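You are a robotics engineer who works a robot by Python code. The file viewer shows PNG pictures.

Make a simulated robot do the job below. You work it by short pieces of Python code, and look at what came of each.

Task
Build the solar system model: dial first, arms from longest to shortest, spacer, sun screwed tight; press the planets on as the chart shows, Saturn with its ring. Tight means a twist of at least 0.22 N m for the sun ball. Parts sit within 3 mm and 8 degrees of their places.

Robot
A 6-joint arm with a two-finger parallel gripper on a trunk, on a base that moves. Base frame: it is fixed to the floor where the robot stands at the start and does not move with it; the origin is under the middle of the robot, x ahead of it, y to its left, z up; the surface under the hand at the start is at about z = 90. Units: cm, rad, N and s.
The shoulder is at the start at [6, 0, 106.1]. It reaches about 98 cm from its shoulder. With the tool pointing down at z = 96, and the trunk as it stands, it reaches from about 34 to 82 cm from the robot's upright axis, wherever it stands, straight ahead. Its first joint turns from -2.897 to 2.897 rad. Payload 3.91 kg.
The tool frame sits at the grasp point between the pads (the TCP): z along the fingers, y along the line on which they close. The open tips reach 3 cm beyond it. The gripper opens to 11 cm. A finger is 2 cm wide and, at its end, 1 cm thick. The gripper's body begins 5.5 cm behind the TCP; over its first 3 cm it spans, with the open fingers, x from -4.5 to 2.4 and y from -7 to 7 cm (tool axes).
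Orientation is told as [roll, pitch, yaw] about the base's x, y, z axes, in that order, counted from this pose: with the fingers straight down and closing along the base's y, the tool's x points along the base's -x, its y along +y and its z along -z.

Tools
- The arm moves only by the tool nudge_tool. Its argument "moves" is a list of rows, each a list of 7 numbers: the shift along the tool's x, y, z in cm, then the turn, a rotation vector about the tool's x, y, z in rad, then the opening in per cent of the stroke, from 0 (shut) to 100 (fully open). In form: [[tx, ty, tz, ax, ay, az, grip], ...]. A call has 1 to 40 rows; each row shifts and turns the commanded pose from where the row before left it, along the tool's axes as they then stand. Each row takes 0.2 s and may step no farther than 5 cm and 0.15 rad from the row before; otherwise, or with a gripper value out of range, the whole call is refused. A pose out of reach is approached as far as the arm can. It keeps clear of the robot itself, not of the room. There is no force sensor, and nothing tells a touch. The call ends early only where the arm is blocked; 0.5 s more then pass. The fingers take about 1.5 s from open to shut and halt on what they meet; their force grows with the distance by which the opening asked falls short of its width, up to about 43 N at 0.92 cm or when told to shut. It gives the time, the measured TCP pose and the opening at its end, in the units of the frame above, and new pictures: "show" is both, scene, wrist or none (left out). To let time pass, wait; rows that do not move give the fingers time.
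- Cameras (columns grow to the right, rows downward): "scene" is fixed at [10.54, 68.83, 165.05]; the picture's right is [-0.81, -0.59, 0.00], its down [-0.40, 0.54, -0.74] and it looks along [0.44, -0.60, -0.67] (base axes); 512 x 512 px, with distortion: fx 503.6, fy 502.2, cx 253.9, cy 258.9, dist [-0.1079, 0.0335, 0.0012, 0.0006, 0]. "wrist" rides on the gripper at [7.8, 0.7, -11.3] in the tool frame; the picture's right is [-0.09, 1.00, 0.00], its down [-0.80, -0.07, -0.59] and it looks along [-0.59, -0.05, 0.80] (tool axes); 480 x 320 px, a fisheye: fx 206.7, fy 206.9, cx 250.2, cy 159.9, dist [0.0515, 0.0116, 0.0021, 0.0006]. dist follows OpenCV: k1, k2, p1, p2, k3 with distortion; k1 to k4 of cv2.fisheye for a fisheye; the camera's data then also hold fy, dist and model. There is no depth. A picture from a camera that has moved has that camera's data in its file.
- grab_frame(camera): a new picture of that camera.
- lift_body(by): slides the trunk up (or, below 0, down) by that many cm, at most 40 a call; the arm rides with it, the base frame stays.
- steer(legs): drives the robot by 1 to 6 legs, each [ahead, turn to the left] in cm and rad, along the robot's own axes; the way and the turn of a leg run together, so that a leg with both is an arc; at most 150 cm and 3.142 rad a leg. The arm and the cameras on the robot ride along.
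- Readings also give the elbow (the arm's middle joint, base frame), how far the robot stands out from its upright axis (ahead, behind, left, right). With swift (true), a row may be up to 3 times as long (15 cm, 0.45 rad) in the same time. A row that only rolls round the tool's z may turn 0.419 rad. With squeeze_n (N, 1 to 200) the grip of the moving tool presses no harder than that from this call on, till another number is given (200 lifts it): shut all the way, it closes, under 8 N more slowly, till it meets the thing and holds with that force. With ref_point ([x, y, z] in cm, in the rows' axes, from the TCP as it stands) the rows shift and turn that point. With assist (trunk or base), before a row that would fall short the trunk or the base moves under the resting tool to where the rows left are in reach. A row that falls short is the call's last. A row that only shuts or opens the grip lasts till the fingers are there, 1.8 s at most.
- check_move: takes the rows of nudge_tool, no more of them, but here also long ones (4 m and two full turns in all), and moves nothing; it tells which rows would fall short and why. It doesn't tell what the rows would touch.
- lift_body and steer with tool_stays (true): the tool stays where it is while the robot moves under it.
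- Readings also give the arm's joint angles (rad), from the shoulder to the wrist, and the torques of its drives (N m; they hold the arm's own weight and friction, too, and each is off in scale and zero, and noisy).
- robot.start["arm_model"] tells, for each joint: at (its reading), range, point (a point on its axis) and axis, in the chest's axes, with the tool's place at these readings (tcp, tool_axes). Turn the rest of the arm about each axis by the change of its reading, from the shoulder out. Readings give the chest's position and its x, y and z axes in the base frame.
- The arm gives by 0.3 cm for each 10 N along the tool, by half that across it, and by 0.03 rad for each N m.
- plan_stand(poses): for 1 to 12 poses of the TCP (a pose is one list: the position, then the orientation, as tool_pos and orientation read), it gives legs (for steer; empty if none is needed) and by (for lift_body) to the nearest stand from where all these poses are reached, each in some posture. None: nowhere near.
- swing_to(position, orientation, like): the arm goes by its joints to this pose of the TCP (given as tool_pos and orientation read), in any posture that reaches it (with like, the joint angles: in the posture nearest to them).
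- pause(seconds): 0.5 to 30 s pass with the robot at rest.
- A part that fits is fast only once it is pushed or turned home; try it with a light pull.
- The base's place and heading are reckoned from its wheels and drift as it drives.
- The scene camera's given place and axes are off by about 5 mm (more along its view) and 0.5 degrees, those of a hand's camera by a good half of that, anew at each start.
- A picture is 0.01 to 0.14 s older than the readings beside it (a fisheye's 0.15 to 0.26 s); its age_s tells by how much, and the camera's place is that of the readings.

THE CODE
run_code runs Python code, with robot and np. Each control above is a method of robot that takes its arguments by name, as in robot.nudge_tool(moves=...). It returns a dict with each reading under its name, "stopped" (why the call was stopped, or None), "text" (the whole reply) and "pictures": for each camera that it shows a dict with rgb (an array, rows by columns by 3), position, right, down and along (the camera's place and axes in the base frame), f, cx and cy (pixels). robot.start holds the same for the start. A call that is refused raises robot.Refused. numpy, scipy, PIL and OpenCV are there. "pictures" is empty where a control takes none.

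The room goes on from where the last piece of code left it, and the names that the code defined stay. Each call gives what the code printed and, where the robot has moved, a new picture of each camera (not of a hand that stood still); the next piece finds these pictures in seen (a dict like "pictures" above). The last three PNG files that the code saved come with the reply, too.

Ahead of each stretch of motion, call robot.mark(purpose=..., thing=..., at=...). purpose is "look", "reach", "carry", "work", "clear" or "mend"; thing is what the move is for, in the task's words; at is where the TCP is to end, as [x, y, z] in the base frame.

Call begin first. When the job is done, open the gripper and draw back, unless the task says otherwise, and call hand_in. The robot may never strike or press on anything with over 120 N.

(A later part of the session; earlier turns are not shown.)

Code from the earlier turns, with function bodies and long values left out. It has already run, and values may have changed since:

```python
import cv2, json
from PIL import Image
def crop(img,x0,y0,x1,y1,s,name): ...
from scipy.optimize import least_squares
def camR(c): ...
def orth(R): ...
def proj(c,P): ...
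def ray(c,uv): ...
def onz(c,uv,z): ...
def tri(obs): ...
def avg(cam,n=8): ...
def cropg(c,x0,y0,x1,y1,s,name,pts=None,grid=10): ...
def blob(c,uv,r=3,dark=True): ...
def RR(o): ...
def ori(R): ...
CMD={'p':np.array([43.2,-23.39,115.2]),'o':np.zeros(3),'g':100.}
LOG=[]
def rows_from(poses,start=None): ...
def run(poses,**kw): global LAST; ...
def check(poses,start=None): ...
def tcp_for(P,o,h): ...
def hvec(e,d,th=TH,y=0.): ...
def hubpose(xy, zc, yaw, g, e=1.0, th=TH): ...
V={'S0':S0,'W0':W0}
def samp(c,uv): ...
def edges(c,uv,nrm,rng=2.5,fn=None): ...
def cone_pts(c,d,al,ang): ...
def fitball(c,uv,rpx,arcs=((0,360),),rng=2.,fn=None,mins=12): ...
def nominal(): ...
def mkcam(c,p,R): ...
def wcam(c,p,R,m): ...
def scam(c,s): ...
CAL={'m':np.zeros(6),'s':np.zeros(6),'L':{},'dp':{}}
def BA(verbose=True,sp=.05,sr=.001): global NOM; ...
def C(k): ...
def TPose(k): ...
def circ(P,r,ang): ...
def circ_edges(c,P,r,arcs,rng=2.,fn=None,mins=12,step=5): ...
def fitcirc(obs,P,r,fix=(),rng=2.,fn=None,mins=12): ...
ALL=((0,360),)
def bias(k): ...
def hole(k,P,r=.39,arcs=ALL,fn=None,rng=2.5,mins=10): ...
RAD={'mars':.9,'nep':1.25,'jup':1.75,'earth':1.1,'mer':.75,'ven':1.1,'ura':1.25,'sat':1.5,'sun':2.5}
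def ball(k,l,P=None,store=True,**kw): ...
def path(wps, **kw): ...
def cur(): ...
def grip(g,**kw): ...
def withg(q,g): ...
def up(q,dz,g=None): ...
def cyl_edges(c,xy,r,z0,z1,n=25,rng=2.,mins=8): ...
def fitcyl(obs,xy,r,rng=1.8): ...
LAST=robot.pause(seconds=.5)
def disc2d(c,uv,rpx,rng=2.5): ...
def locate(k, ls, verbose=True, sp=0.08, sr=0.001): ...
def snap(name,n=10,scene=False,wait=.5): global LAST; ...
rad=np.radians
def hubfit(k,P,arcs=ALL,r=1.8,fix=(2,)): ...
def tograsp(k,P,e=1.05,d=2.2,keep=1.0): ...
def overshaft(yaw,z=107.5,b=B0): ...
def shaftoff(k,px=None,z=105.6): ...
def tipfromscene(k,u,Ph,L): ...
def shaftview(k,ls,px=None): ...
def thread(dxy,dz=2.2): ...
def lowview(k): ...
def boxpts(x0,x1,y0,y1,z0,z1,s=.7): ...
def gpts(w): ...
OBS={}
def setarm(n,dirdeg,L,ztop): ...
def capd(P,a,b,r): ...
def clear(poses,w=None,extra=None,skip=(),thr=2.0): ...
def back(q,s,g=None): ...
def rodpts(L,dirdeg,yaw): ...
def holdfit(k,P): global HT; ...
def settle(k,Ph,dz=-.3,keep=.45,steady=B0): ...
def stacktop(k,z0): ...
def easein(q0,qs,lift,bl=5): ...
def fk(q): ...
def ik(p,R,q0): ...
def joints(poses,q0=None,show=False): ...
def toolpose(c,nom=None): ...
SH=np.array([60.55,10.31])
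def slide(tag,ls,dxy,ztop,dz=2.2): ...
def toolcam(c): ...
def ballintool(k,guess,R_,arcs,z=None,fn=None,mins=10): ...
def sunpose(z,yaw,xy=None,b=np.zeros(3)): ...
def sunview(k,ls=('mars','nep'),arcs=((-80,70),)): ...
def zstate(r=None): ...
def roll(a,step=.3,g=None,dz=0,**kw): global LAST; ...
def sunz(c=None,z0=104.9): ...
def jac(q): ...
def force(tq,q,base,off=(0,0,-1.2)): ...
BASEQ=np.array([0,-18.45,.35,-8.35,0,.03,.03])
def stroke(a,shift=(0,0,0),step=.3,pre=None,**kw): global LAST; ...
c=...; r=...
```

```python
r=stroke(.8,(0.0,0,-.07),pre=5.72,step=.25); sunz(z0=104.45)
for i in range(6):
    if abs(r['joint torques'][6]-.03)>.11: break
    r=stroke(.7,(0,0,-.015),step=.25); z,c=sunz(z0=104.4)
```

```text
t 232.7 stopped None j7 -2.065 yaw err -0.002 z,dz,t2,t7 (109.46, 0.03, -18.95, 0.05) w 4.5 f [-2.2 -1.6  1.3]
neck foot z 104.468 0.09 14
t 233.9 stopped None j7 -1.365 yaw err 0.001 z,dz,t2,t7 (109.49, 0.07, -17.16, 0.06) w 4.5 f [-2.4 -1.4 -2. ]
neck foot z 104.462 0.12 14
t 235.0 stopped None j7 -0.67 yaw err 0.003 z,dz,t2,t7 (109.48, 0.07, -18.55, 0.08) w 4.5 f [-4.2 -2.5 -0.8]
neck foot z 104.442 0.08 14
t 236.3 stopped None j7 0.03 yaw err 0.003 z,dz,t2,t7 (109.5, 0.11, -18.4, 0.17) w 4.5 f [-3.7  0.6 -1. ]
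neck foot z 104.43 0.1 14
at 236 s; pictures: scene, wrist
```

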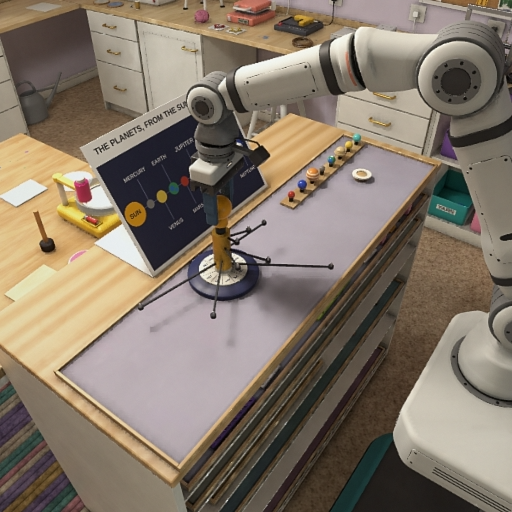

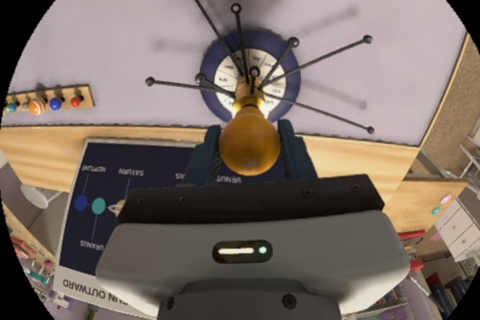

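```python
T7=[l[1]['joint torques'][6] for l in LOG]; Z7=np.mean(T7); print('zero',round(Z7,3),'noise',round(np.std(T7),3))
def tw(n=2):
    global LAST
    t=[LAST['joint torques'][6]]
    for i in range(n): LAST=robot.pause(seconds=.5); t.append(LAST['joint torques'][6])
    print('twist',np.round(np.array(t)-Z7,2),'mean',round(np.mean(t)-Z7,3)); return np.mean(t)-Z7
tw(1)
r=stroke(.3,step=.12,squeeze_n=12); t=tw(2)
```

```text
zero 0.025 noise 0.037
twist [0.15 0.14] mean 0.14
t 237.6 stopped None j7 0.323 yaw err 0.01 z,dz,t2,t7 (109.49, 0.1, -18.47, 0.23) w 4.5 f [-2.7  1.1 -0.8]
twist [0.21 0.15 0.11] mean 0.152
at 239 s; pictures: scene, wrist
```

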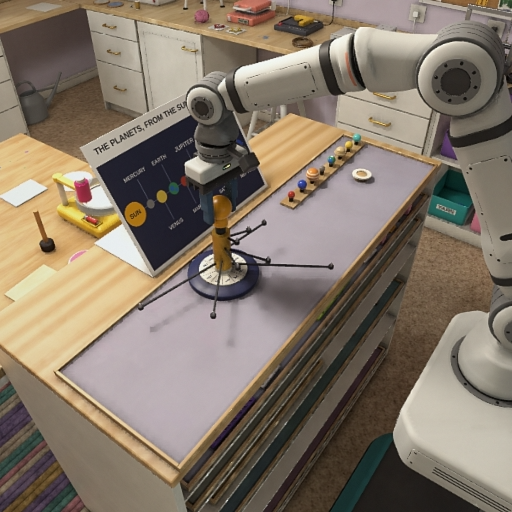

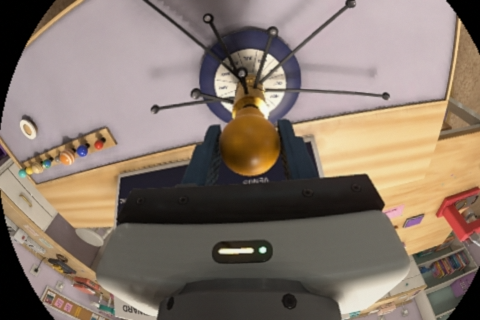

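```python
print(LAST['joint angles'][6],LAST['orientation'][2]-CMD['o'][2])
r=stroke(.3,step=.12); t=tw(1); print(LAST['joint angles'][6]); z,c=sunz(z0=104.4)
```

```text
0.328 0.007673809009925259
t 240.0 stopped None j7 0.621 yaw err 0.009 z,dz,t2,t7 (109.42, 0.03, -18.13, 0.21) w 4.5 f [-0.4  0.2 -0.6]
twist [0.19 0.11] mean 0.145
0.621
neck foot z 104.426 0.14 14
at 241 s; pictures: scene, wrist
```

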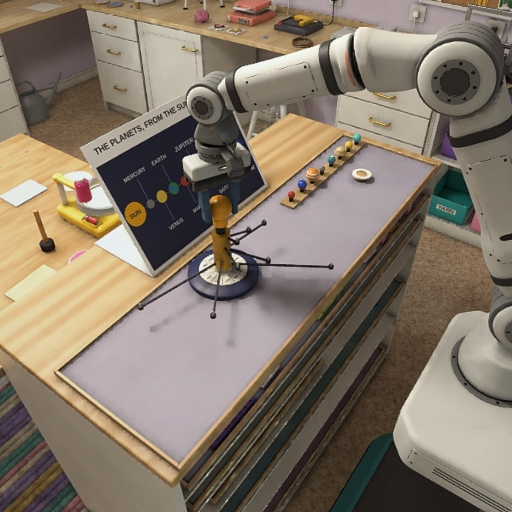

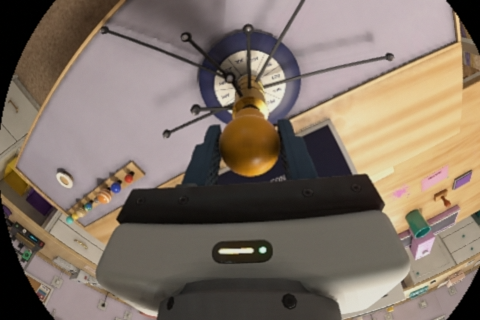

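```python
r=grip(0,squeeze_n=20)
for i in range(3):
    r=stroke(.12,step=.12); t=r['joint torques'][6]-Z7
    if t>.3: break
t=tw(1)
```

```text
t 241.2 pos [60.53, 10.34, 109.43] err [0.03 0.24 0.04] oerr [0.    0.004 0.006] w 4.44 tq [-0.04, -17.39, 0.33, -6.98, -0.02, -0.02, -0.06]
t 241.9 stopped None j7 0.738 yaw err 0.011 z,dz,t2,t7 (109.42, 0.03, -16.98, 0.28) w 4.44 f [-0.2  0.2 -2.9]
t 242.4 stopped None j7 0.855 yaw err 0.016 z,dz,t2,t7 (109.44, 0.05, -17.74, 0.29) w 4.44 f [ 0.1  0.6 -1.3]
t 242.9 stopped None j7 0.981 yaw err 0.011 z,dz,t2,t7 (109.44, 0.05, -18.22, 0.24) w 4.44 f [-0.2  0.4 -0.6]
twist [0.22 0.2 ] mean 0.205
at 243 s; pictures: scene, wrist
```

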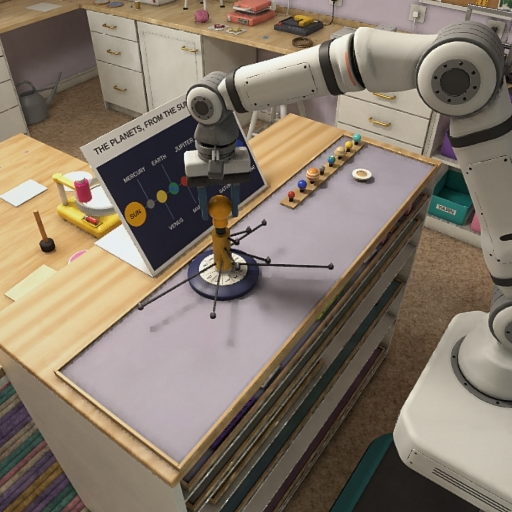

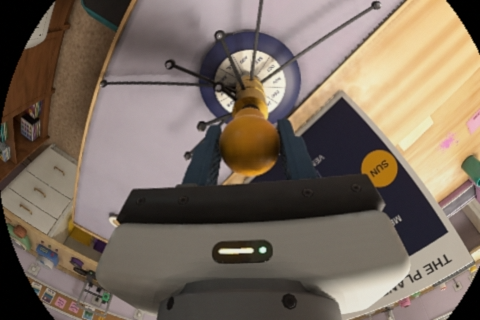

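```python
hist=[]
for i in range(3):
    r=stroke(.3,step=.13); hist.append(r['joint torques'][6]-Z7)
    if hist[-1]>.35 or (len(hist)>1 and np.mean(hist[-2:])>.32): break
t=tw(1); z,c=sunz(z0=104.4); cropg(c,170,170,290,290,8,'c.png')
```

```text
t 244.2 stopped None j7 1.272 yaw err 0.017 z,dz,t2,t7 (109.42, 0.03, -17.79, 0.41) w 4.44 f [ 1.3 -1.4 -0.7]
twist [0.39 0.31] mean 0.345
neck foot z 104.402 0.1 14
at 245 s; pictures: scene, wrist, c.png
```

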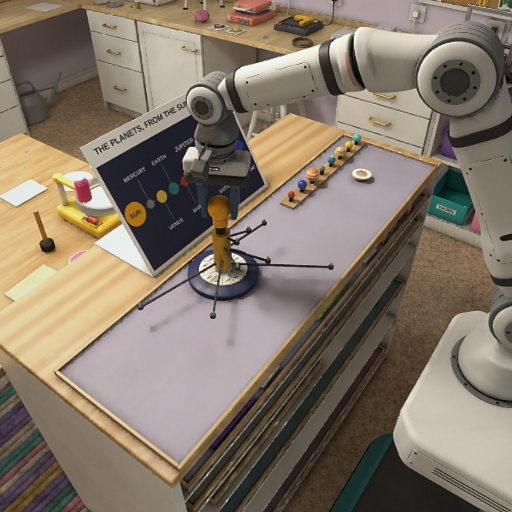

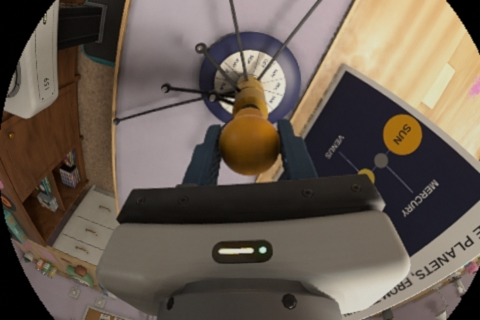

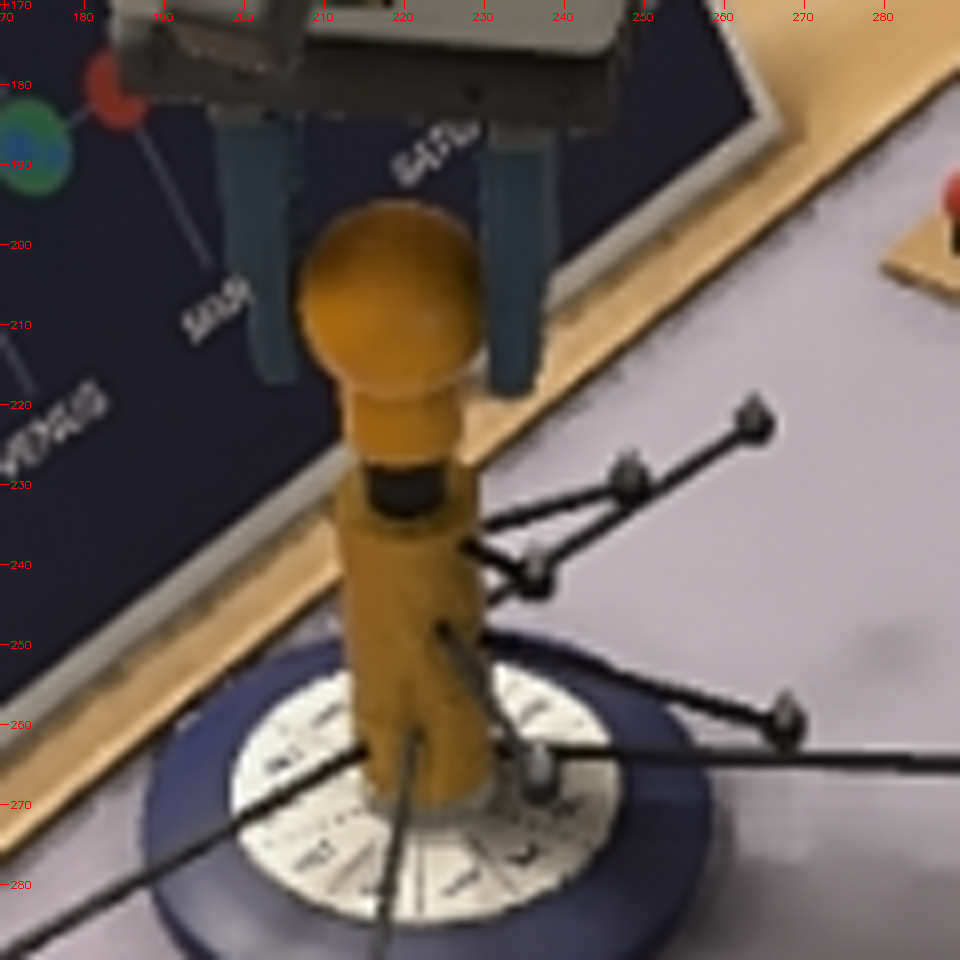

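```python
U8=snap('U8',14,True,wait=0); locate('U8',['cven','cmer'])
c=C('U8'); cS=C('SU8')
ARM={'A':(-146,22.2,94.73),'F':(79,19.8,95.83),'G':(123,16.3,96.93),'E':(-98.6,12.45,98.03),'H':(-168,10.2,99.13),'D':(150.6,8,100.23),'B':(-118.7,5.9,101.33),'C':(-176,3.97,102.43)}
PIN={k:np.r_[SH+L*np.array([np.cos(rad(a)),np.sin(rad(a))]),z-.45] for k,(a,L,z) in ARM.items()}
def tiles(views,keys,half=9,s=11,pts=None,name='a.png'):
    rows=[]
    for v in views:
        c=C(v); row=[]
        for k in keys:
            u=proj(c,PIN[k])[0]; x0,y0=int(u[0])-half,int(u[1])-half; H_,W_=c['rgb'].shape[:2]
            if 0<=x0<W_-2*half and 0<=y0<H_-2*half:
                im=cropg(V[v],x0,y0,x0+2*half,y0+2*half,s,None,proj(c,pts(k)) if pts else u,grid=0)
            else: im=np.zeros((2*half*s,2*half*s,3),np.uint8)
            cv2.putText(im,v+' '+k,(3,12),0,.4,(255,0,0),1); row.append(im)
        rows.append(np.hstack(row))
    Image.fromarray(np.vstack(rows)).save(name)
tiles(['U8','SU8','U3','U6','P4','C4b'],'CBDHEGFA')
```

```text
skip cven (array([364.62092502, 179.06968825]), np.float64(10.069036367702294), np.float64(0.07153899350022375), np.int64(36))
U8 dp [-0.01  0.   -0.01] res [-0. -0.] true-cmd [0.04 0.31 0.01] [0.    0.005 0.013]
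at 245 s; pictures: a.png
```

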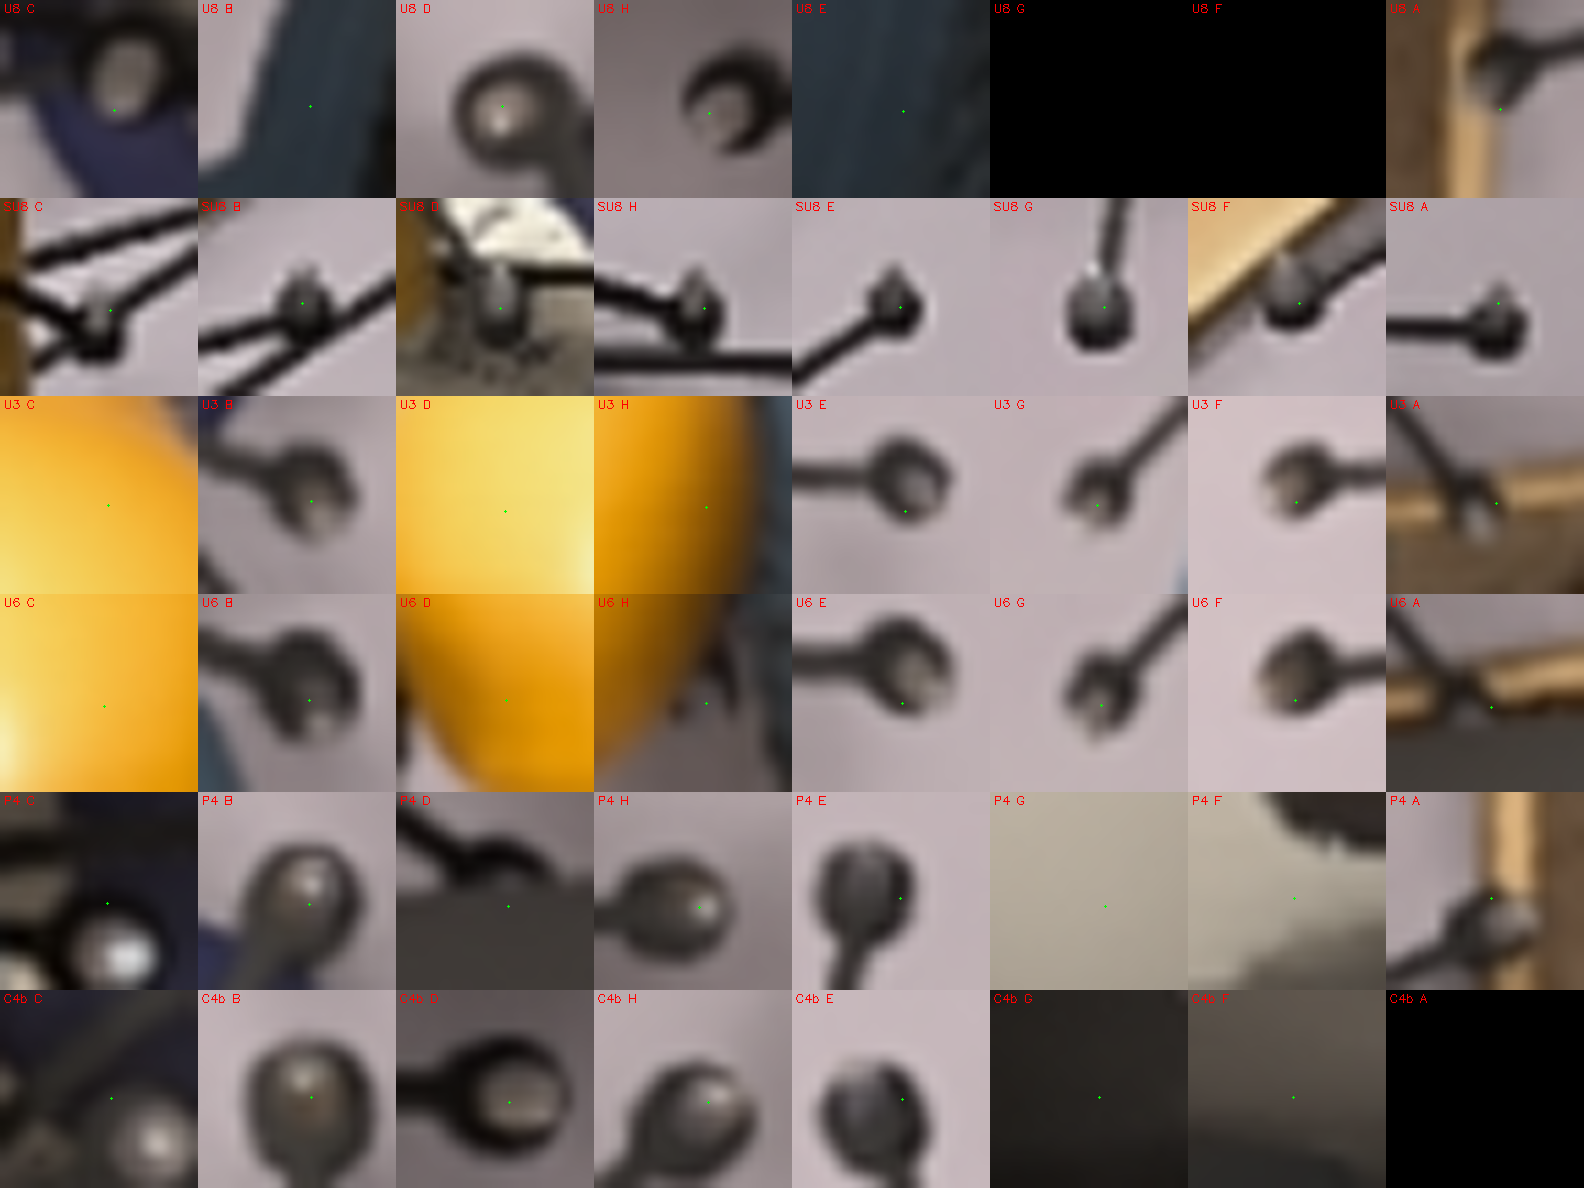

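```python
def sil(c,P,r,h,phis):
    a=np.linspace(0,2*np.pi,120,endpoint=False); pts=proj(c,np.vstack([circ(P,r,a),circ(np.array(P)-[0,0,h],r,a)]))
    n=np.stack([np.cos(phis),np.sin(phis)],1); s=pts@n.T; return pts[s.argmax(0)],n,s.max(0)
def fitcollar(views,P,rodfrom,r=.52,h=.6,free=(0,1,2),pinh=.75,rng=1.8,verbose=True,zprior=None):
    x=np.r_[P,r,h].astype(float); free=list(free); cs=[C(v) for v in views]
    for it in range(3):
        E=[]
        for c in cs:
            phis=np.radians(np.arange(0,360,10)); p,n,_=sil(c,x[:3],x[3],x[4],phis)
            d=np.r_[np.array(rodfrom)-x[:2],0]; d/=np.linalg.norm(d); sc=np.linalg.norm(x[:3]-c['position'])/c['f']
            a0,a1=proj(c,[x[:3]-[0,0,.3],x[:3]-[0,0,.3]+1.5*d]); b0,b1=proj(c,[x[:3],x[:3]+[0,0,pinh]])
            sd=lambda q,u,v:np.linalg.norm(q-u-np.clip((q-u)@(v-u)/max((v-u)@(v-u),1e-9),0,1)[:,None]*(v-u),axis=1)
            ok=(sd(p,a0,a1)>.22/sc+1.)&(sd(p,b0,b1)>.22/sc+.7)
            e,s=edges(c,p,n,rng if it==0 else 1.1,fn=lambda I:-I.mean(-1)); ok&=(s>14)&np.isfinite(e[:,0]); E.append((c,e[ok],phis[ok]))
        def f(y,rep=False):
            z=x.copy(); z[free]=y; o=[]
            for (c,e,ph),v in zip(E,views):
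                if len(e):
                    _,n,s=sil(c,z[:3],z[3],z[4],ph); rr=(e*n).sum(1)-s+(.12 if c['model']=='fisheye' else 0); o.append(rr)
                    if rep:
                        sh=np.linalg.lstsq(np.vstack([n,.5*np.eye(2)]),np.r_[rr,0,0],rcond=None)[0]; print(v,len(e),sh.round(1),end='; ')
            if zprior: o.append([(z[2]-zprior[0])/zprior[1]*.3])
            return np.concatenate(o)
        o=least_squares(f,x[free],loss='cauchy',f_scale=.3,diff_step=None); x[free]=o.x
    if verbose: f(o.x,True); print()
    return x
for k,vs,P in (('E',['W1','W2','E1','E2','S0'],[54.97,-19.94,91.25]),('C',['W1','W2','E1','C1','S0'],[67.,-15.28,91.25]),('B',['A1','A2','B1','B2','S0'],[56.2,-35.8,91.25]),('H',['H1','SE1'],[57.5,-57,91.25]),('D',['F1','F2','S0'],[42.55,36.2,91.25])):
    x=fitcollar(vs,P,CAL['L'][k][:2],free=(0,1,2,3,4) if k in 'EBC' else (0,1),rng=2.2); print(k,x.round(2),'L',np.linalg.norm(x[:2]-CAL['L'][k][:2]).round(2))
```

```text
W1 23 [-0.  0.]; W2 26 [-0. -0.]; E1 25 [ 0.1 -0.2]; E2 24 [-0.7  0.6]; S0 20 [0.  0.1]; 
E [ 54.94 -19.93  91.36   0.52   0.71] L 12.5
W1 25 [0.1 0.1]; W2 24 [0.2 0.1]; E1 26 [-0.1  0. ]; C1 27 [0.2 0. ]; S0 20 [-0.2  0.1]; 
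C [ 67.1  -15.31  91.31   0.54   0.59] L 3.99
A1 25 [0.  0.1]; A2 23 [0. 0.]; B1 29 [ 0.1 -0.4]; B2 25 [-0.2  0.2]; S0 20 [0.1 0.1]; 
B [ 56.25 -35.78  91.31   0.54   0.58] L 5.88
H1 24 [-0.1  0.1]; SE1 18 [ 0.2 -0.3]; 
H [ 57.4  -56.91  91.25   0.52   0.6 ] L 10.08
F1 16 [-0.  -0.2]; F2 14 [-0.1 -0.5]; S0 23 [-0.1 -0.5]; 
D [42.51 36.26 91.25  0.52  0.6 ] L 8.03
at 245 s; pictures: none, as the robot has not moved
```

```python
VS={'C':['SU3','U8','SU8','P4','SP4'],'B':['U3','U4','U6','P3','P4','C3','C4b','SU3','SU8'],'D':['C3','C4b','B4b','P3','U8','U7'],'H':['P3','P4','C3','C4b','B4b','U8','SU3','SU8'],'E':['U3','U4','U6','P3','P4','C4b','B4b','SU3','SU8'],'G':['U3','U4','U6','H4b','SU3','SU8'],'F':['U3','U4','U6','SU3','SU8'],'A':['P3','P4','D4b','F5','E1','E2','U8','SU3','SU8']}
PIN['C'][:2]+=[0,.35]
for k,vs in VS.items():
    P=PIN[k].copy(); P[2]=ARM[k][2]-.42
    x=fitcollar(vs,P,SH,.53,.6,rng=2.8,verbose=False,zprior=(P[2],.15)); x=fitcollar(vs,x[:3],SH,.53,.6,zprior=(P[2],.15)); PIN[k]=x[:3]; d=x[:2]-SH
    print(k,x[:3].round(2),'L',np.hypot(*d).round(2),'dir',np.degrees(np.arctan2(d[1],d[0])).round(1),'dz',(x[2]-ARM[k][2]).round(2))
a24=np.linspace(0,6.28,14)
tiles(['U8','SU8','U3','P4','C4b'],'CBDHEGFA',pts=lambda k:np.vstack([circ(PIN[k],.53,a24),PIN[k]+[0,0,.7]]))
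```

```text
SU3 20 [ 0.1 -0. ]; U8 14 [0.4 0.4]; SU8 20 [0.2 0. ]; P4 15 [0.1 0.1]; SP4 20 [ 0. -0.]; 
C [ 56.6   10.46 102.12] L 3.96 dir 177.8 dz -0.31
U3 22 [0.2 0.2]; U4 22 [-0.1  0.2]; U6 22 [-0.1  0.1]; P3 23 [-0.  -0.3]; P4 28 [-0.1 -0.1]; C3 28 [-0.2  0.1]; C4b 26 [0.3 0.4]; SU3 19 [0.2 0.3]; SU8 17 [0.4 0.5]; 
B [ 57.75   5.1  100.92] L 5.91 dir -118.3 dz -0.41
C3 26 [-0. -0.]; C4b 24 [0.7 0.3]; B4b 25 [ 0.4 -0.3]; P3 25 [ 0.  -0.1]; U8 29 [0.9 0.2]; U7 22 [1.4 0.2]; 
D [53.56 14.16 99.75] L 7.98 dir 151.1 dz -0.48
P3 24 [ 0.2 -0.2]; P4 23 [-0.2  0. ]; C3 24 [-0.  -0.1]; C4b 23 [0.4 0.3]; B4b 25 [-0.1 -0.1]; U8 23 [ 0.3 -0.6]; SU3 22 [ 0.  -0.3]; SU8 20 [-0.1  0. ]; 
H [50.79  8.24 98.82] L 9.98 dir -168.0 dz -0.31
U3 21 [0.1 0.1]; U4 21 [-0.1 -0. ]; U6 21 [-0.1  0. ]; P3 22 [-0.1 -0.3]; P4 24 [-0.2 -0.1]; C4b 23 [0.2 0.1]; B4b 23 [-0. -0.]; SU3 20 [-0.1 -0.1]; SU8 20 [0.3 0.2]; 
E [59.04 -2.12 97.61] L 12.53 dir -96.9 dz -0.42
U3 21 [-0.  0.]; U4 21 [-0.2  0.2]; U6 21 [-0.1 -0. ]; H4b 26 [-0.1 -0.4]; SU3 27 [ 0.  -0.1]; SU8 27 [-0.3  0.1]; 
G [51.73 23.98 96.57] L 16.27 dir 122.8 dz -0.36
U3 20 [0. 0.]; U4 21 [0.  0.1]; U6 21 [ 0.2 -0. ]; SU3 17 [-0.1  0. ]; SU8 17 [-0.2 -0.1]; 
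F [64.6  29.62 95.52] L 19.73 dir 78.1 dz -0.31
P3 22 [ 0.2 -0.3]; P4 23 [ 0.  -0.2]; D4b 26 [ 0.2 -0.3]; F5 15 [-0.2  0.3]; E1 22 [ 0.  -0.1]; E2 21 [-0.1  0.3]; U8 21 [ 0.  -0.6]; SU3 20 [ 0.1 -0.2]; SU8 20 [0.3 0.3]; 
A [42.04 -1.72 94.34] L 22.08 dir -147.0 dz -0.39
at 245 s; pictures: a.png
```

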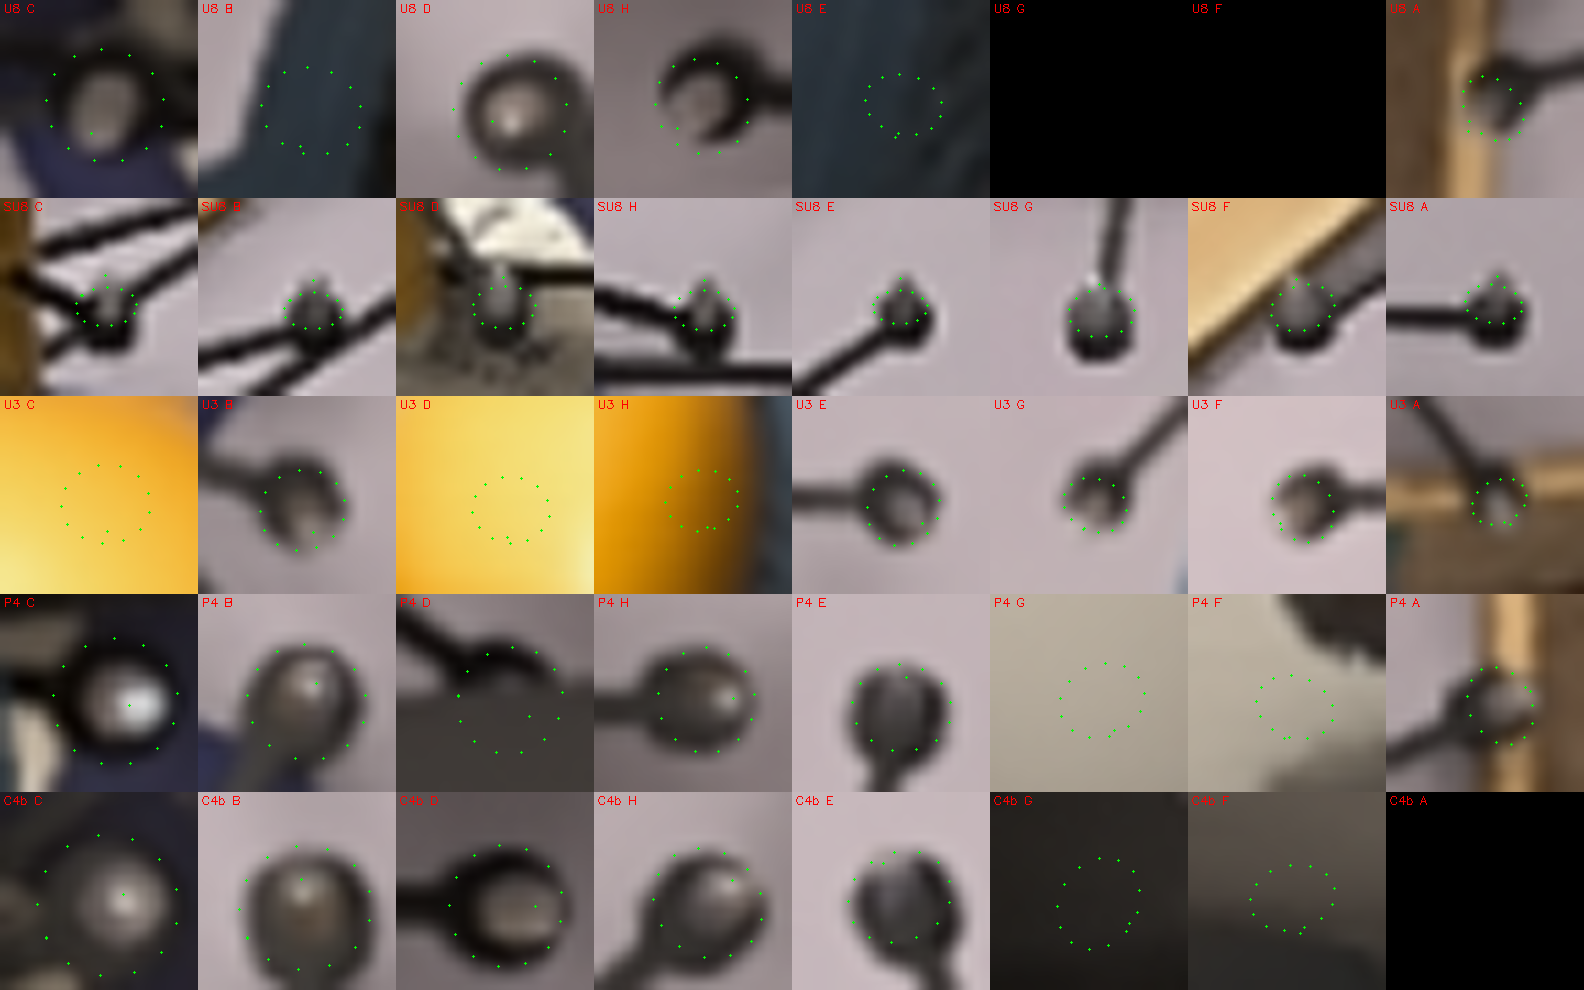

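```python
PT=rad(-15); HP=np.array([0,0,2.0]); SUNZ=108.3
for k in list(OBS):
    if k[:3] in('rod','pin'): OBS.pop(k)
for k,P in PIN.items():
    d=np.r_[P[:2]-SH,0]; d/=np.linalg.norm(d); OBS['rod'+k]=(np.r_[SH,P[2]-.3]+1.9*d,P-[0,0,.3],.25); OBS['pin'+k]=(P-[0,0,.3],P+[0,0,.3],.53)
OBS['sun']=(np.r_[SH,SUNZ],)*2+(2.3,); OBS['neck']=(np.r_[SH,105.4],np.r_[SH,107],1.5); OBS.pop('shaft'); OBS['spc']=(np.r_[SH,102],np.r_[SH,104],1.05)
PL={l:CAL['L'][l].copy() for l in('mer','ven','earth','mars','jup','sat','ura','nep')}
for l in PL: OBS[l]=(PL[l],)*2+(RAD[l]+(.3 if l=='sat' else 0),); print(l,PL[l].round(2),'centre-r',(PL[l][2]-RAD[l]).round(2))
def ppose(P,yaw,g,h=None,b=np.zeros(3),pt=None):
    o=np.array([0,PT if pt is None else pt,yaw]); return np.r_[tcp_for(P,o,HP if h is None else h)-b,o,g]
def gopen(l,extra=1.3): return round((2*RAD[l]+extra)/.11,1)
BIAS=np.array([.03,.2,0])
q2=withg(cur(),56); qh=ppose(PL['mer'],rad(-60),gopen('mer'),b=np.array([0,.12,0])); hov=up(qh,2.4)
P=path([up(q2,8),up(qh,13),up(qh,3.4)],blend=[3,6],acc=2,start=dict(p=q2[:3],o=q2[3:6],g=56)); P=np.vstack([P,[up(hov,.4)],[hov]])
def clearg(P,g,**kw):
    g_=CMD['g']; CMD['g']=g; clear(P,**kw); CMD['g']=g_
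clearg(np.vstack([P,qh]),56); Q=joints(P); print(P[:,6])
```

```text
mer [ 62.86 -34.47  93.23] centre-r 92.47
ven [ 62.9  -49.48  93.46] centre-r 92.37
earth [ 62.92 -39.47  93.42] centre-r 92.36
mars [ 62.93 -19.51  93.25] centre-r 92.38
jup [ 62.95 -29.48  93.97] centre-r 92.27
sat [ 62.95 -44.49  93.72] centre-r 92.32
ura [ 62.95 -54.52  93.48] centre-r 92.31
nep [ 62.93 -24.5   93.55] centre-r 92.38
rows 20 {('finger', 'jup'): (1.35, 19), ('finger', 'mer'): (0.59, 19), ('finger', 'earth'): (1.99, 19), ('finger', 'rack'): (0.78, 19), ('finger', 'sun'): (0.65, 1), ('finger', 'neck'): (1.44, 0), ('finger', 'table'): (1.55, 19)}
end [ 0.5   0.69  0.    1.46 -0.19  0.78  0.67] max step [0.06 0.05 0.   0.07 0.02 0.08 0.06] min [-0.18  0.36  0.    1.37 -0.19  0.78  0.64] max [0.5  0.69 0.   1.55 0.   1.34 1.29] err 0.0
[56.  56.  56.  25.6 25.6 25.6 25.6 25.6 25.6 25.6 25.6 25.6 25.6 25.6 25.6 25.6 25.6 25.6 25.6]
at 245 s; pictures: none, as the robot has not moved
```

```python
robot.mark(purpose='reach',thing='Mercury',at=[round(float(x),1) for x in qh[:3]])
run(np.vstack([[q2],P]),squeeze_n=30)
M1=snap('M1',12,True); print(bias('M1'))
c=C('M1'); pr=proj(c,np.array(list(PL.values())))
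cropg(M1,100,20,400,200,5,'a.png',pr,grid=20); cropg(V['SM1'],130,170,350,330,6,'c.png',proj(C('SM1'),np.array(list(PIN.values()))))
```

```text
t 249.6 pos [62.58, -34.19, 97.54] err [-0.02 -0.05 -0.02] oerr [-0.001 -0.     0.001] w 2.84 tq [0.03, -23.03, 0.27, -7.91, -0.08, -0.11, 0.0]
(array([ 0.04507235,  0.01147377, -0.01444056]), array([0.00044484, 0.00012827, 0.00120804]))
at 250 s; pictures: scene, wrist, a.png, c.png
```

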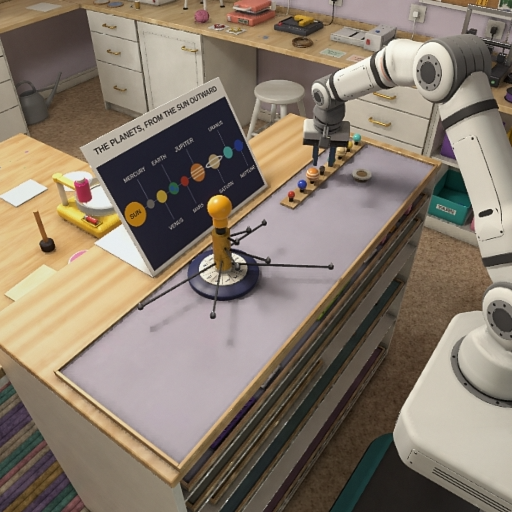

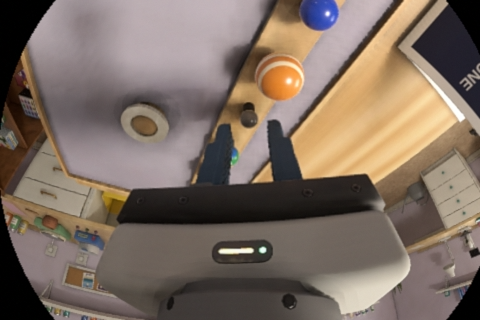

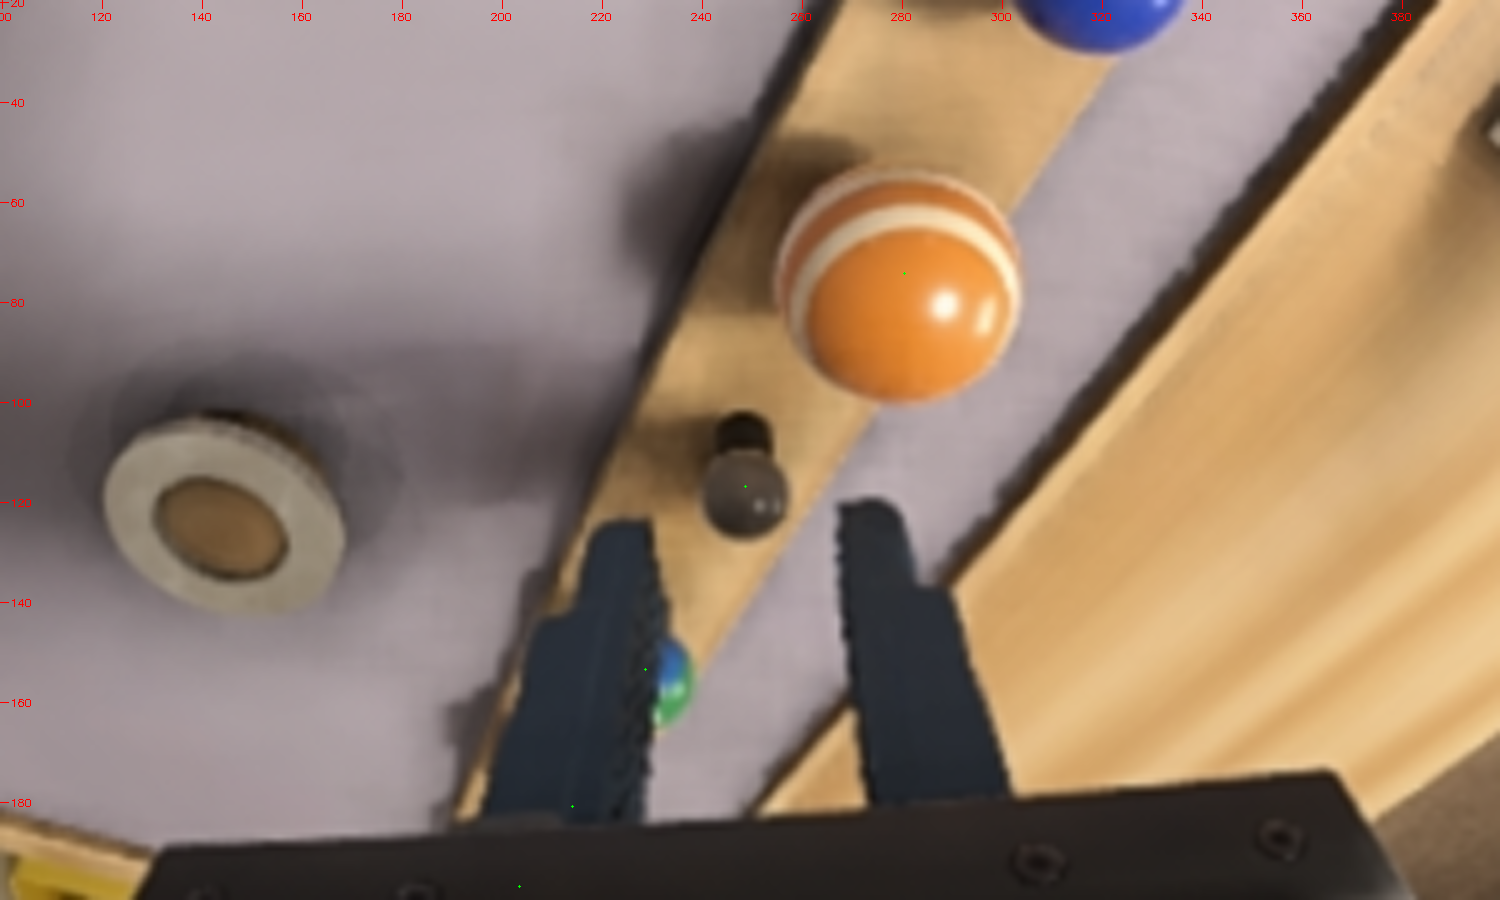

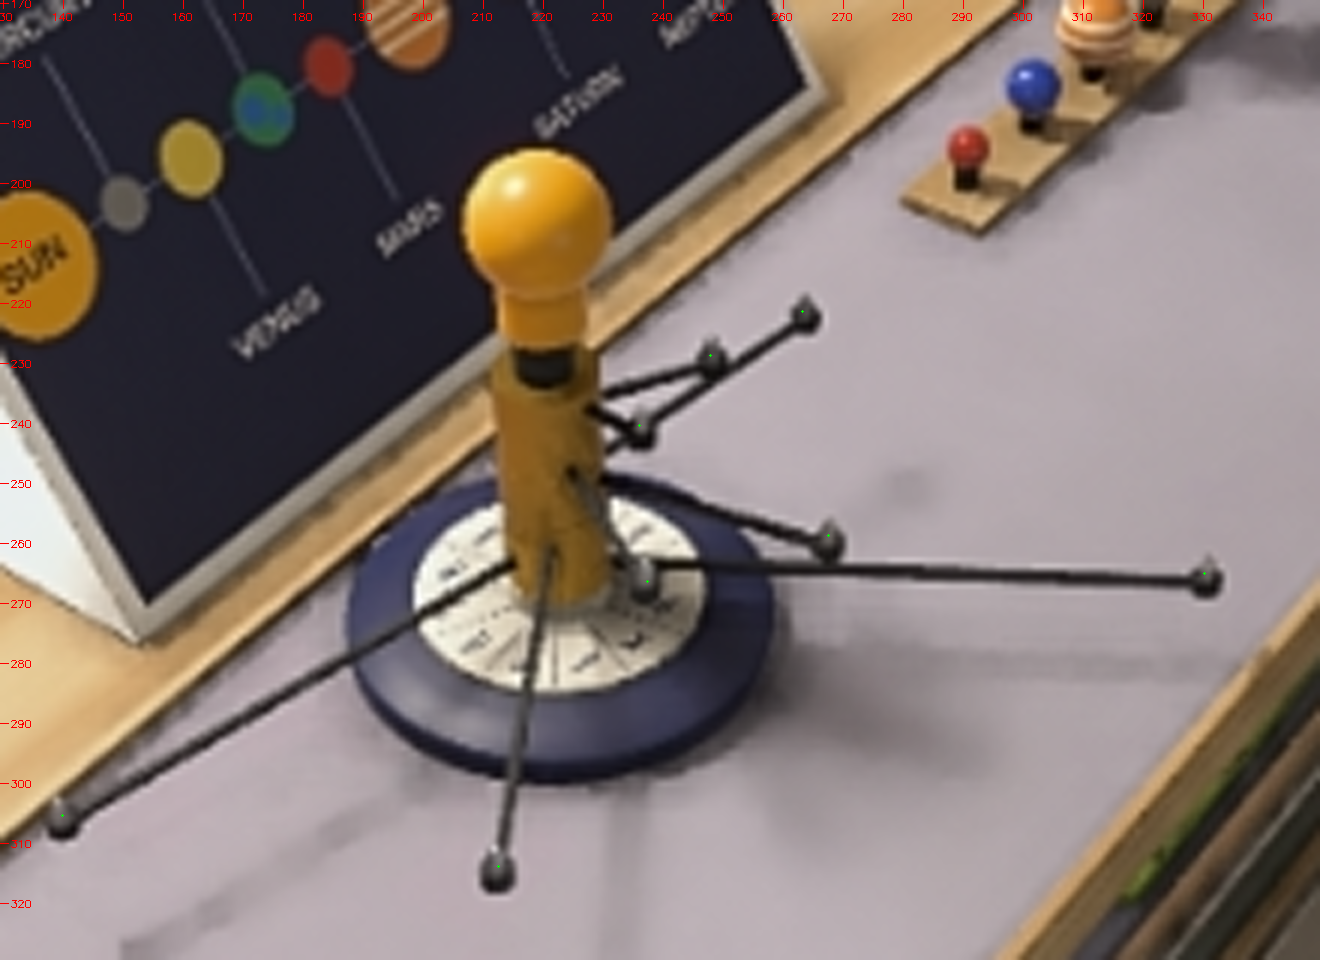

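```python
ball('M1','mer',arcs=((-45,225),)); ball('M1','jup',arcs=((0,180),(200,340)),rng=2.5); ball('M1','nep',arcs=((0,180),),rng=3)
import time; t0=time.time()
for k in ('W5','W6','W9','W10','A5','A6','F4','G4','G5','E4','H4a','D4a','B4a','C4a','U5','U8','U4','P4','H2','E2','B2','C2'):
    if k in V and V[k].get('lm'): V[k]['lm0']=V[k]['lm']; V[k]['lm']={}
olddp=dict(CAL['dp']); oldL={k:v.copy() for k,v in CAL['L'].items()}; oldm=CAL['m'].copy()
BA(1,sp=.04); print(time.time()-t0)
for k,v in olddp.items(): CAL['dp'].setdefault(k,v)
```

```text
M1 mer [248.63 118.79] d [-0.04  1.9 ] r 0.749 42 0.06
M1 jup [278.63  76.34] d [-1.7   2.23] r 1.657 49 0.28
M1 nep [318.29  10.89] d [-0.96  1.72] r 1.204 30 0.13
S0 {} rms 0.09
W0 {} rms 0.1
W1 {'jup': (-0.22, -0.42)} rms 0.19
W2 {} rms 0.08
W4 {} rms 0.05
W8 {} rms 0.06
A1 {} rms 0.1
A2 {} rms 0.08
A3 {} rms 0.06
A4 {} rms 0.09
F1 {} rms 0.1
F2 {} rms 0.08
F3 {} rms 0.04
G1 {} rms 0.07
G2 {} rms 0.09
G3 {} rms 0.09
E1 {} rms 0.08
E3 {} rms 0.04
H1 {} rms 0.03
H3 {} rms 0.1
D1 {} rms 0.08
D3 {} rms 0.04
B1 {} rms 0.06
B3 {} rms 0.07
C1 {} rms 0.1
C3 {} rms 0.06
P1 {} rms 0.11
P2 {} rms 0.01
P3 {} rms 0.06
U1 {} rms 0.1
U3 {} rms 0.09
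U6 {} rms 0.14
M1 {} rms 0.12
fing [[-0.1, 0.3], [-0.0, 0.4], [-0.4, 0.2], [-0.1, -0.1], [0.0, -0.1], [0.4, 0.4], [0.4, -0.2], [-0.1, -0.7], [-0.2, -0.3], [0.1, 0.5], [-0.1, -0.2], [-0.2, -0.6]]
cost 62.8 m [ 0.4902  0.1656 -0.6605  0.0044  0.001  -0.0025] [0.0266 0.0169 0.044  0.0008 0.0007 0.0006] 
s [ 0.1391 -0.7944 -0.7412  0.0027 -0.0052 -0.0073] fing [0.94 2.95 0.09]
dp {'W0': [0.02, -0.01, -0.01], 'W1': [-0.05, 0.06, -0.01], 'W2': [0.01, 0.04, 0.01], 'W4': [-0.03, -0.06, -0.03], 'W8': [-0.02, -0.02, 0.01], 'A1': [-0.03, -0.02, -0.0], 'A2': [-0.07, -0.0, -0.03], 'A3': [0.0, -0.04, 0.03], 'A4': [0.05, 0.03, -0.0], 'F1': [-0.0, 0.03, -0.0], 'F2': [-0.05, -0.04, 0.04], 'F3': [-0.01, -0.0, -0.01], 'G1': [-0.02, -0.01, 0.0], 'G2': [-0.01, 0.02, 0.01], 'G3': [0.01, -0.01, 0.01], 'E1': [-0.0, -0.05, -0.03], 'E3': [0.02, 0.02, 0.0], 'H1': [0.02, 0.01, 0.0], 'H3': [0.02, 0.03, 0.03], 'D1': [0.02, -0.04, 0.0], 'D3': [0.01, 0.01, 0.02], 'B1': [0.06, 0.03, 0.01], 'B3': [0.01, 0.01, -0.03], 'C1': [-0.02, -0.02, -0.02], 'C3': [0.03, 0.01, 0.04], 'P1': [-0.01, -0.03, -0.02], 'P2': [0.0, 0.01, 0.0], 'P3': [0.02, 0.05, 0.01], 'U1': [0.05, 0.01, -0.02], 'U3': [-0.01, -0.02, 0.03], 'U6': [-0.01, 0.0, -0.0], 'M1': [0.02, 0.02, -0.03]}
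mars [ 62.91 -19.51  93.41] [0.02 0.02 0.05]
nep [ 62.9  -24.49  93.71] [0.02 0.02 0.06]
sun [44.94 44.67 94.65] [0.02 0.02 0.05]
dial [ 45.91 -13.08  91.99] [0.02 0.02 0.08]
A [ 47.23 -31.66  91.87] [0.02 0.02 0.06]
B [ 55.82 -29.92  91.89] [0.02 0.02 0.05]
C [ 66.79 -11.32  91.88] [0.02 0.02 0.05]
D [42.62 28.28 91.89] [0.02 0.02 0.05]
F [48.3  36.26 91.88] [0.02 0.02 0.06]
G [51.31 44.24 91.87] [0.02 0.02 0.06]
E [54.53 -7.43 91.88] [0.02 0.02 0.06]
H [ 57.55 -46.85  91.88] [0.03 0.04 0.06]
cmars [ 78.9    0.4  101.96] [0.09 0.05 0.12]
cven [ 78.94   7.75 101.96] [0.07 0.02 0.1 ]
cmer [ 78.95  11.12 101.96] [0.07 0.02 0.09]
earth [ 62.9  -39.49  93.57] [0.04 0.03 0.06]
mer [ 62.89 -34.49  93.35] [0.03 0.02 0.06]
cura [ 78.84 -15.18 101.91] [0.12 0.15 0.14]
spacer [41.25 40.02 92.78] [0.02 0.02 0.06]
ven [ 62.87 -49.5   93.62] [0.05 0.05 0.1 ]
ura [ 62.92 -54.53  93.64] [0.06 0.08 0.11]
sat [ 62.92 -44.51  93.88] [0.05 0.04 0.09]
jup [ 62.86 -29.5   94.19] [0.03 0.02 0.06]
16.77742600440979
at 250 s; pictures: none, as the robot has not moved
```

```python
for k in list(CAL['dp']):
    if not V[k].get('lm'):
        if V[k].get('lm0'):
            V[k]['lm']=V[k]['lm0']; CAL['dp'].pop(k); locate(k,[],verbose=False,sp=.04); V[k]['lm']={}
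        else: CAL['dp'].pop(k)
x,E_,res=fitcirc([(C('A4'),((20,100),(170,215),(230,300))),(C('F3'),((85,140),(210,245),(275,345))),(C('U3'),((-80,70),)),(C('U6'),((-80,70),)),(C('SM1'),ALL)],[*SH,92.95],5); print('dial',x.round(2),res)
x2=fitcyl([(C('S0'),93,104.5),(C('W0'),93,104.5),(C('W4'),97,104)],SH,.37); print(x2.round(2))
SH=np.array([60.55,10.31]); ZD=x[2]
uv,al,e,res=fitball(V['SM1'],(219.2,206.8),12.3,arcs=((130,410),)); c=C('SM1'); r_=ray(c,uv)[0]; t=(SH-c['position'][:2])@r_[:2]/(r_[:2]@r_[:2]); SUNP=c['position']+t*r_; print('sun',SUNP.round(2),np.sin(al)*t); CAL['L']['sun2']=np.r_[SH,SUNP[2]]; RAD['sun2']=2.29
for k in VS: VS[k]=[v for v in VS[k] if v!='SU3']+['SM1']
VS['D']=['C3','C4b','B4b','P3','U8','SM1']
for k,vs in VS.items():
    P=PIN[k].copy(); P[2]=ARM[k][2]+.16-.38
    x=fitcollar(vs,P,SH,.53,.6,rng=2.2,verbose=False,zprior=(P[2],.1)); x=fitcollar(vs,x[:3],SH,.53,.6,zprior=(P[2],.1)); PIN[k]=x[:3]; d=x[:2]-SH
    print(k,x[:3].round(2),'L',np.hypot(*d).round(2),'dir',np.degrees(np.arctan2(d[1],d[0])).round(1),'dz',(x[2]-ARM[k][2]-.16).round(2))
PL={l:CAL['L'][l].copy() for l in PL}
p,R=TPose('M1'); print('mer in tool',(R.T@(PL['mer']-p)).round(2),bias('M1'))
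xs=fitcollar(['M1','B1','A1','A2'],PL['mer']-[0,0,1.3],[63,0],.5,.7,free=(2,3),pinh=3,verbose=True); print('socket',xs.round(2))
```

```text
dial [60.52 10.31 92.86  5.04] 0.11
[(25, np.float64(-0.21)), (21, np.float64(-0.06))]
[(24, np.float64(-0.04)), (23, np.float64(-0.13))]
[(25, np.float64(0.02)), (25, np.float64(0.04))]
[60.57 10.32  0.38]
sun [ 60.53  10.29 108.41] 2.3237309565659037
U8 14 [0.4 0.3]; SU8 20 [0.1 0. ]; P4 16 [0.2 0. ]; SP4 21 [ 0.  -0.1]; SM1 20 [ 0.2 -0.1]; 
C [ 56.59  10.47 102.25] L 3.97 dir 177.7 dz -0.34
U3 22 [0.1 0. ]; U4 22 [-0.3  0.2]; U6 22 [-0.2  0.1]; P3 23 [ 0.  -0.6]; P4 28 [-0.1 -0.2]; C3 28 [-0.4  0.1]; C4b 26 [0.4 0.4]; SU8 18 [0.4 0.3]; SM1 18 [0.4 0.4]; 
B [ 57.73   5.1  101.04] L 5.93 dir -118.4 dz -0.45
C3 26 [-0.3 -0.1]; C4b 24 [0.7 0.4]; B4b 25 [ 0.4 -0.2]; P3 25 [ 0.1 -0.3]; U8 28 [ 1.  -0.2]; SM1 22 [-0.5 -0.4]; 
D [53.56 14.16 99.95] L 7.98 dir 151.2 dz -0.44
P3 24 [ 0.3 -0.4]; P4 23 [-0.1  0. ]; C3 24 [-0.2 -0.1]; C4b 23 [0.5 0.3]; B4b 25 [ 0.1 -0.1]; U8 23 [ 0.2 -0.8]; SU8 20 [-0.1 -0.1]; SM1 21 [-0.1 -0. ]; 
H [50.77  8.24 98.94] L 9.99 dir -168.1 dz -0.35
U3 21 [0. 0.]; U4 21 [-0.2  0. ]; U6 21 [-0.1  0. ]; P3 22 [-0.2 -0.5]; P4 24 [-0.2 -0.2]; C4b 23 [0.2 0.1]; B4b 23 [-0.1 -0. ]; SU8 20 [0.2 0. ]; SM1 20 [0.2 0. ]; 
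E [59.01 -2.15 97.71] L 12.55 dir -97.0 dz -0.48
U3 20 [ 0.2 -0.2]; U4 21 [-0.1  0.2]; U6 21 [-0. -0.]; H4b 26 [-0.1 -0.6]; SU8 27 [-0.2 -0. ]; SM1 27 [-0.2  0. ]; 
G [51.74 24.02 96.72] L 16.3 dir 122.7 dz -0.37
U3 20 [ 0.2 -0. ]; U4 21 [-0.   0.1]; U6 22 [ 0.2 -0. ]; SU8 18 [-0.2 -0.1]; SM1 18 [-0.3 -0.1]; 
F [64.63 29.62 95.68] L 19.74 dir 78.1 dz -0.31
P3 22 [ 0.2 -0.6]; P4 23 [ 0.  -0.3]; D4b 26 [ 0.2 -0.4]; F5 15 [-0.2  0.2]; E1 21 [0.1 0.1]; E2 21 [-0.1  0.4]; U8 21 [ 0.  -0.6]; SU8 20 [0.2 0.1]; SM1 20 [0.2 0.1]; 
A [42.   -1.7  94.48] L 22.1 dir -147.1 dz -0.41
mer in tool [ 0.65 -0.    4.14] (array([ 0.06279675,  0.03339305, -0.04273195]), array([0.00054188, 0.00031635, 0.00075624]))
M1 12 [ 0.3 -0.3]; B1 13 [-0.1 -0.4]; A1 21 [-0. -0.]; A2 24 [0.1 0. ]; 
socket [ 62.89 -34.49  92.34   0.53   0.7 ]
at 250 s; pictures: none, as the robot has not moved
```

```python
def obsplanets():
    for k,P in PIN.items():
        d=np.r_[P[:2]-SH,0]; d/=np.linalg.norm(d); OBS['rod'+k]=(np.r_[SH,P[2]-.3]+1.9*d,P-[0,0,.3],.25); OBS['pin'+k]=(P-[0,0,.3],P+[0,0,.3],.53)
    OBS['sun']=(CAL['L']['sun2'],)*2+(2.3,)
    for l in PL: OBS[l]=(PL[l],)*2+(RAD[l]+(.3 if l=='sat' else 0),)
obsplanets()
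SIDE=((-30,40),(55,125),(140,215))
def seeball(k,l,arcs=SIDE,P=None,**kw):
    # ball centre in the tool frame, at its known height
    c=C(k); P=PL[l] if P is None else P; uv,al=ball(k,l,P=P,store=False,arcs=arcs,**kw); Pw=onz(c,uv,P[2])[0]; p,R=TPose(k)
    h=R.T@(Pw-p); hk=R.T@(P-p); print('in tool: seen',h.round(2),'map',hk.round(2)); return h,hk,uv
def descend(k,l,keep=.8):
    p,R=TPose(k); h,hk,uv=seeball(k,l); Pw=p+R@((h+hk)/2*[1,0,1]+h*[0,1,0]); b=bias(k)[0]
    q=cur(); q[:3]=tcp_for(Pw,q[3:6],HP)-keep*b-(1-keep)*np.array([.03,.08,0]); print('shift',(q[:3]-cur()[:3]).round(2))
    q1=cur(); q1[:2]=q[:2]; q1[2]-=.6
    run([q1,(q1+q)/2,up(q,.15),q])
descend('M1','mer')
M2=snap('M2',8); h,hk,uv=seeball('M2','mer'); cropg(M2,200,90,300,180,9,'a.png')
```

```text
M1 mer [248.71 118.91] d [0.21 0.32] r 0.745 35 0.09
in tool: seen [0.61 0.01 4.15] map [ 0.65 -0.    4.14]
shift [-0.01  0.04 -2.24]
t 251.4 pos [62.6, -33.99, 95.22] err [ 0.01  0.1  -0.09] oerr [-0.001 -0.     0.001] w 2.84 tq [-0.03, -23.29, 0.51, -7.37, -0.13, -0.12, -0.01]
M2 mer [248.68 138.98] d [-0.02 -0.5 ] r 0.763 37 0.11
in tool: seen [-0.1  -0.05  1.98] map [-0.15 -0.05  1.99]
at 252 s; pictures: scene, wrist, a.png
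```

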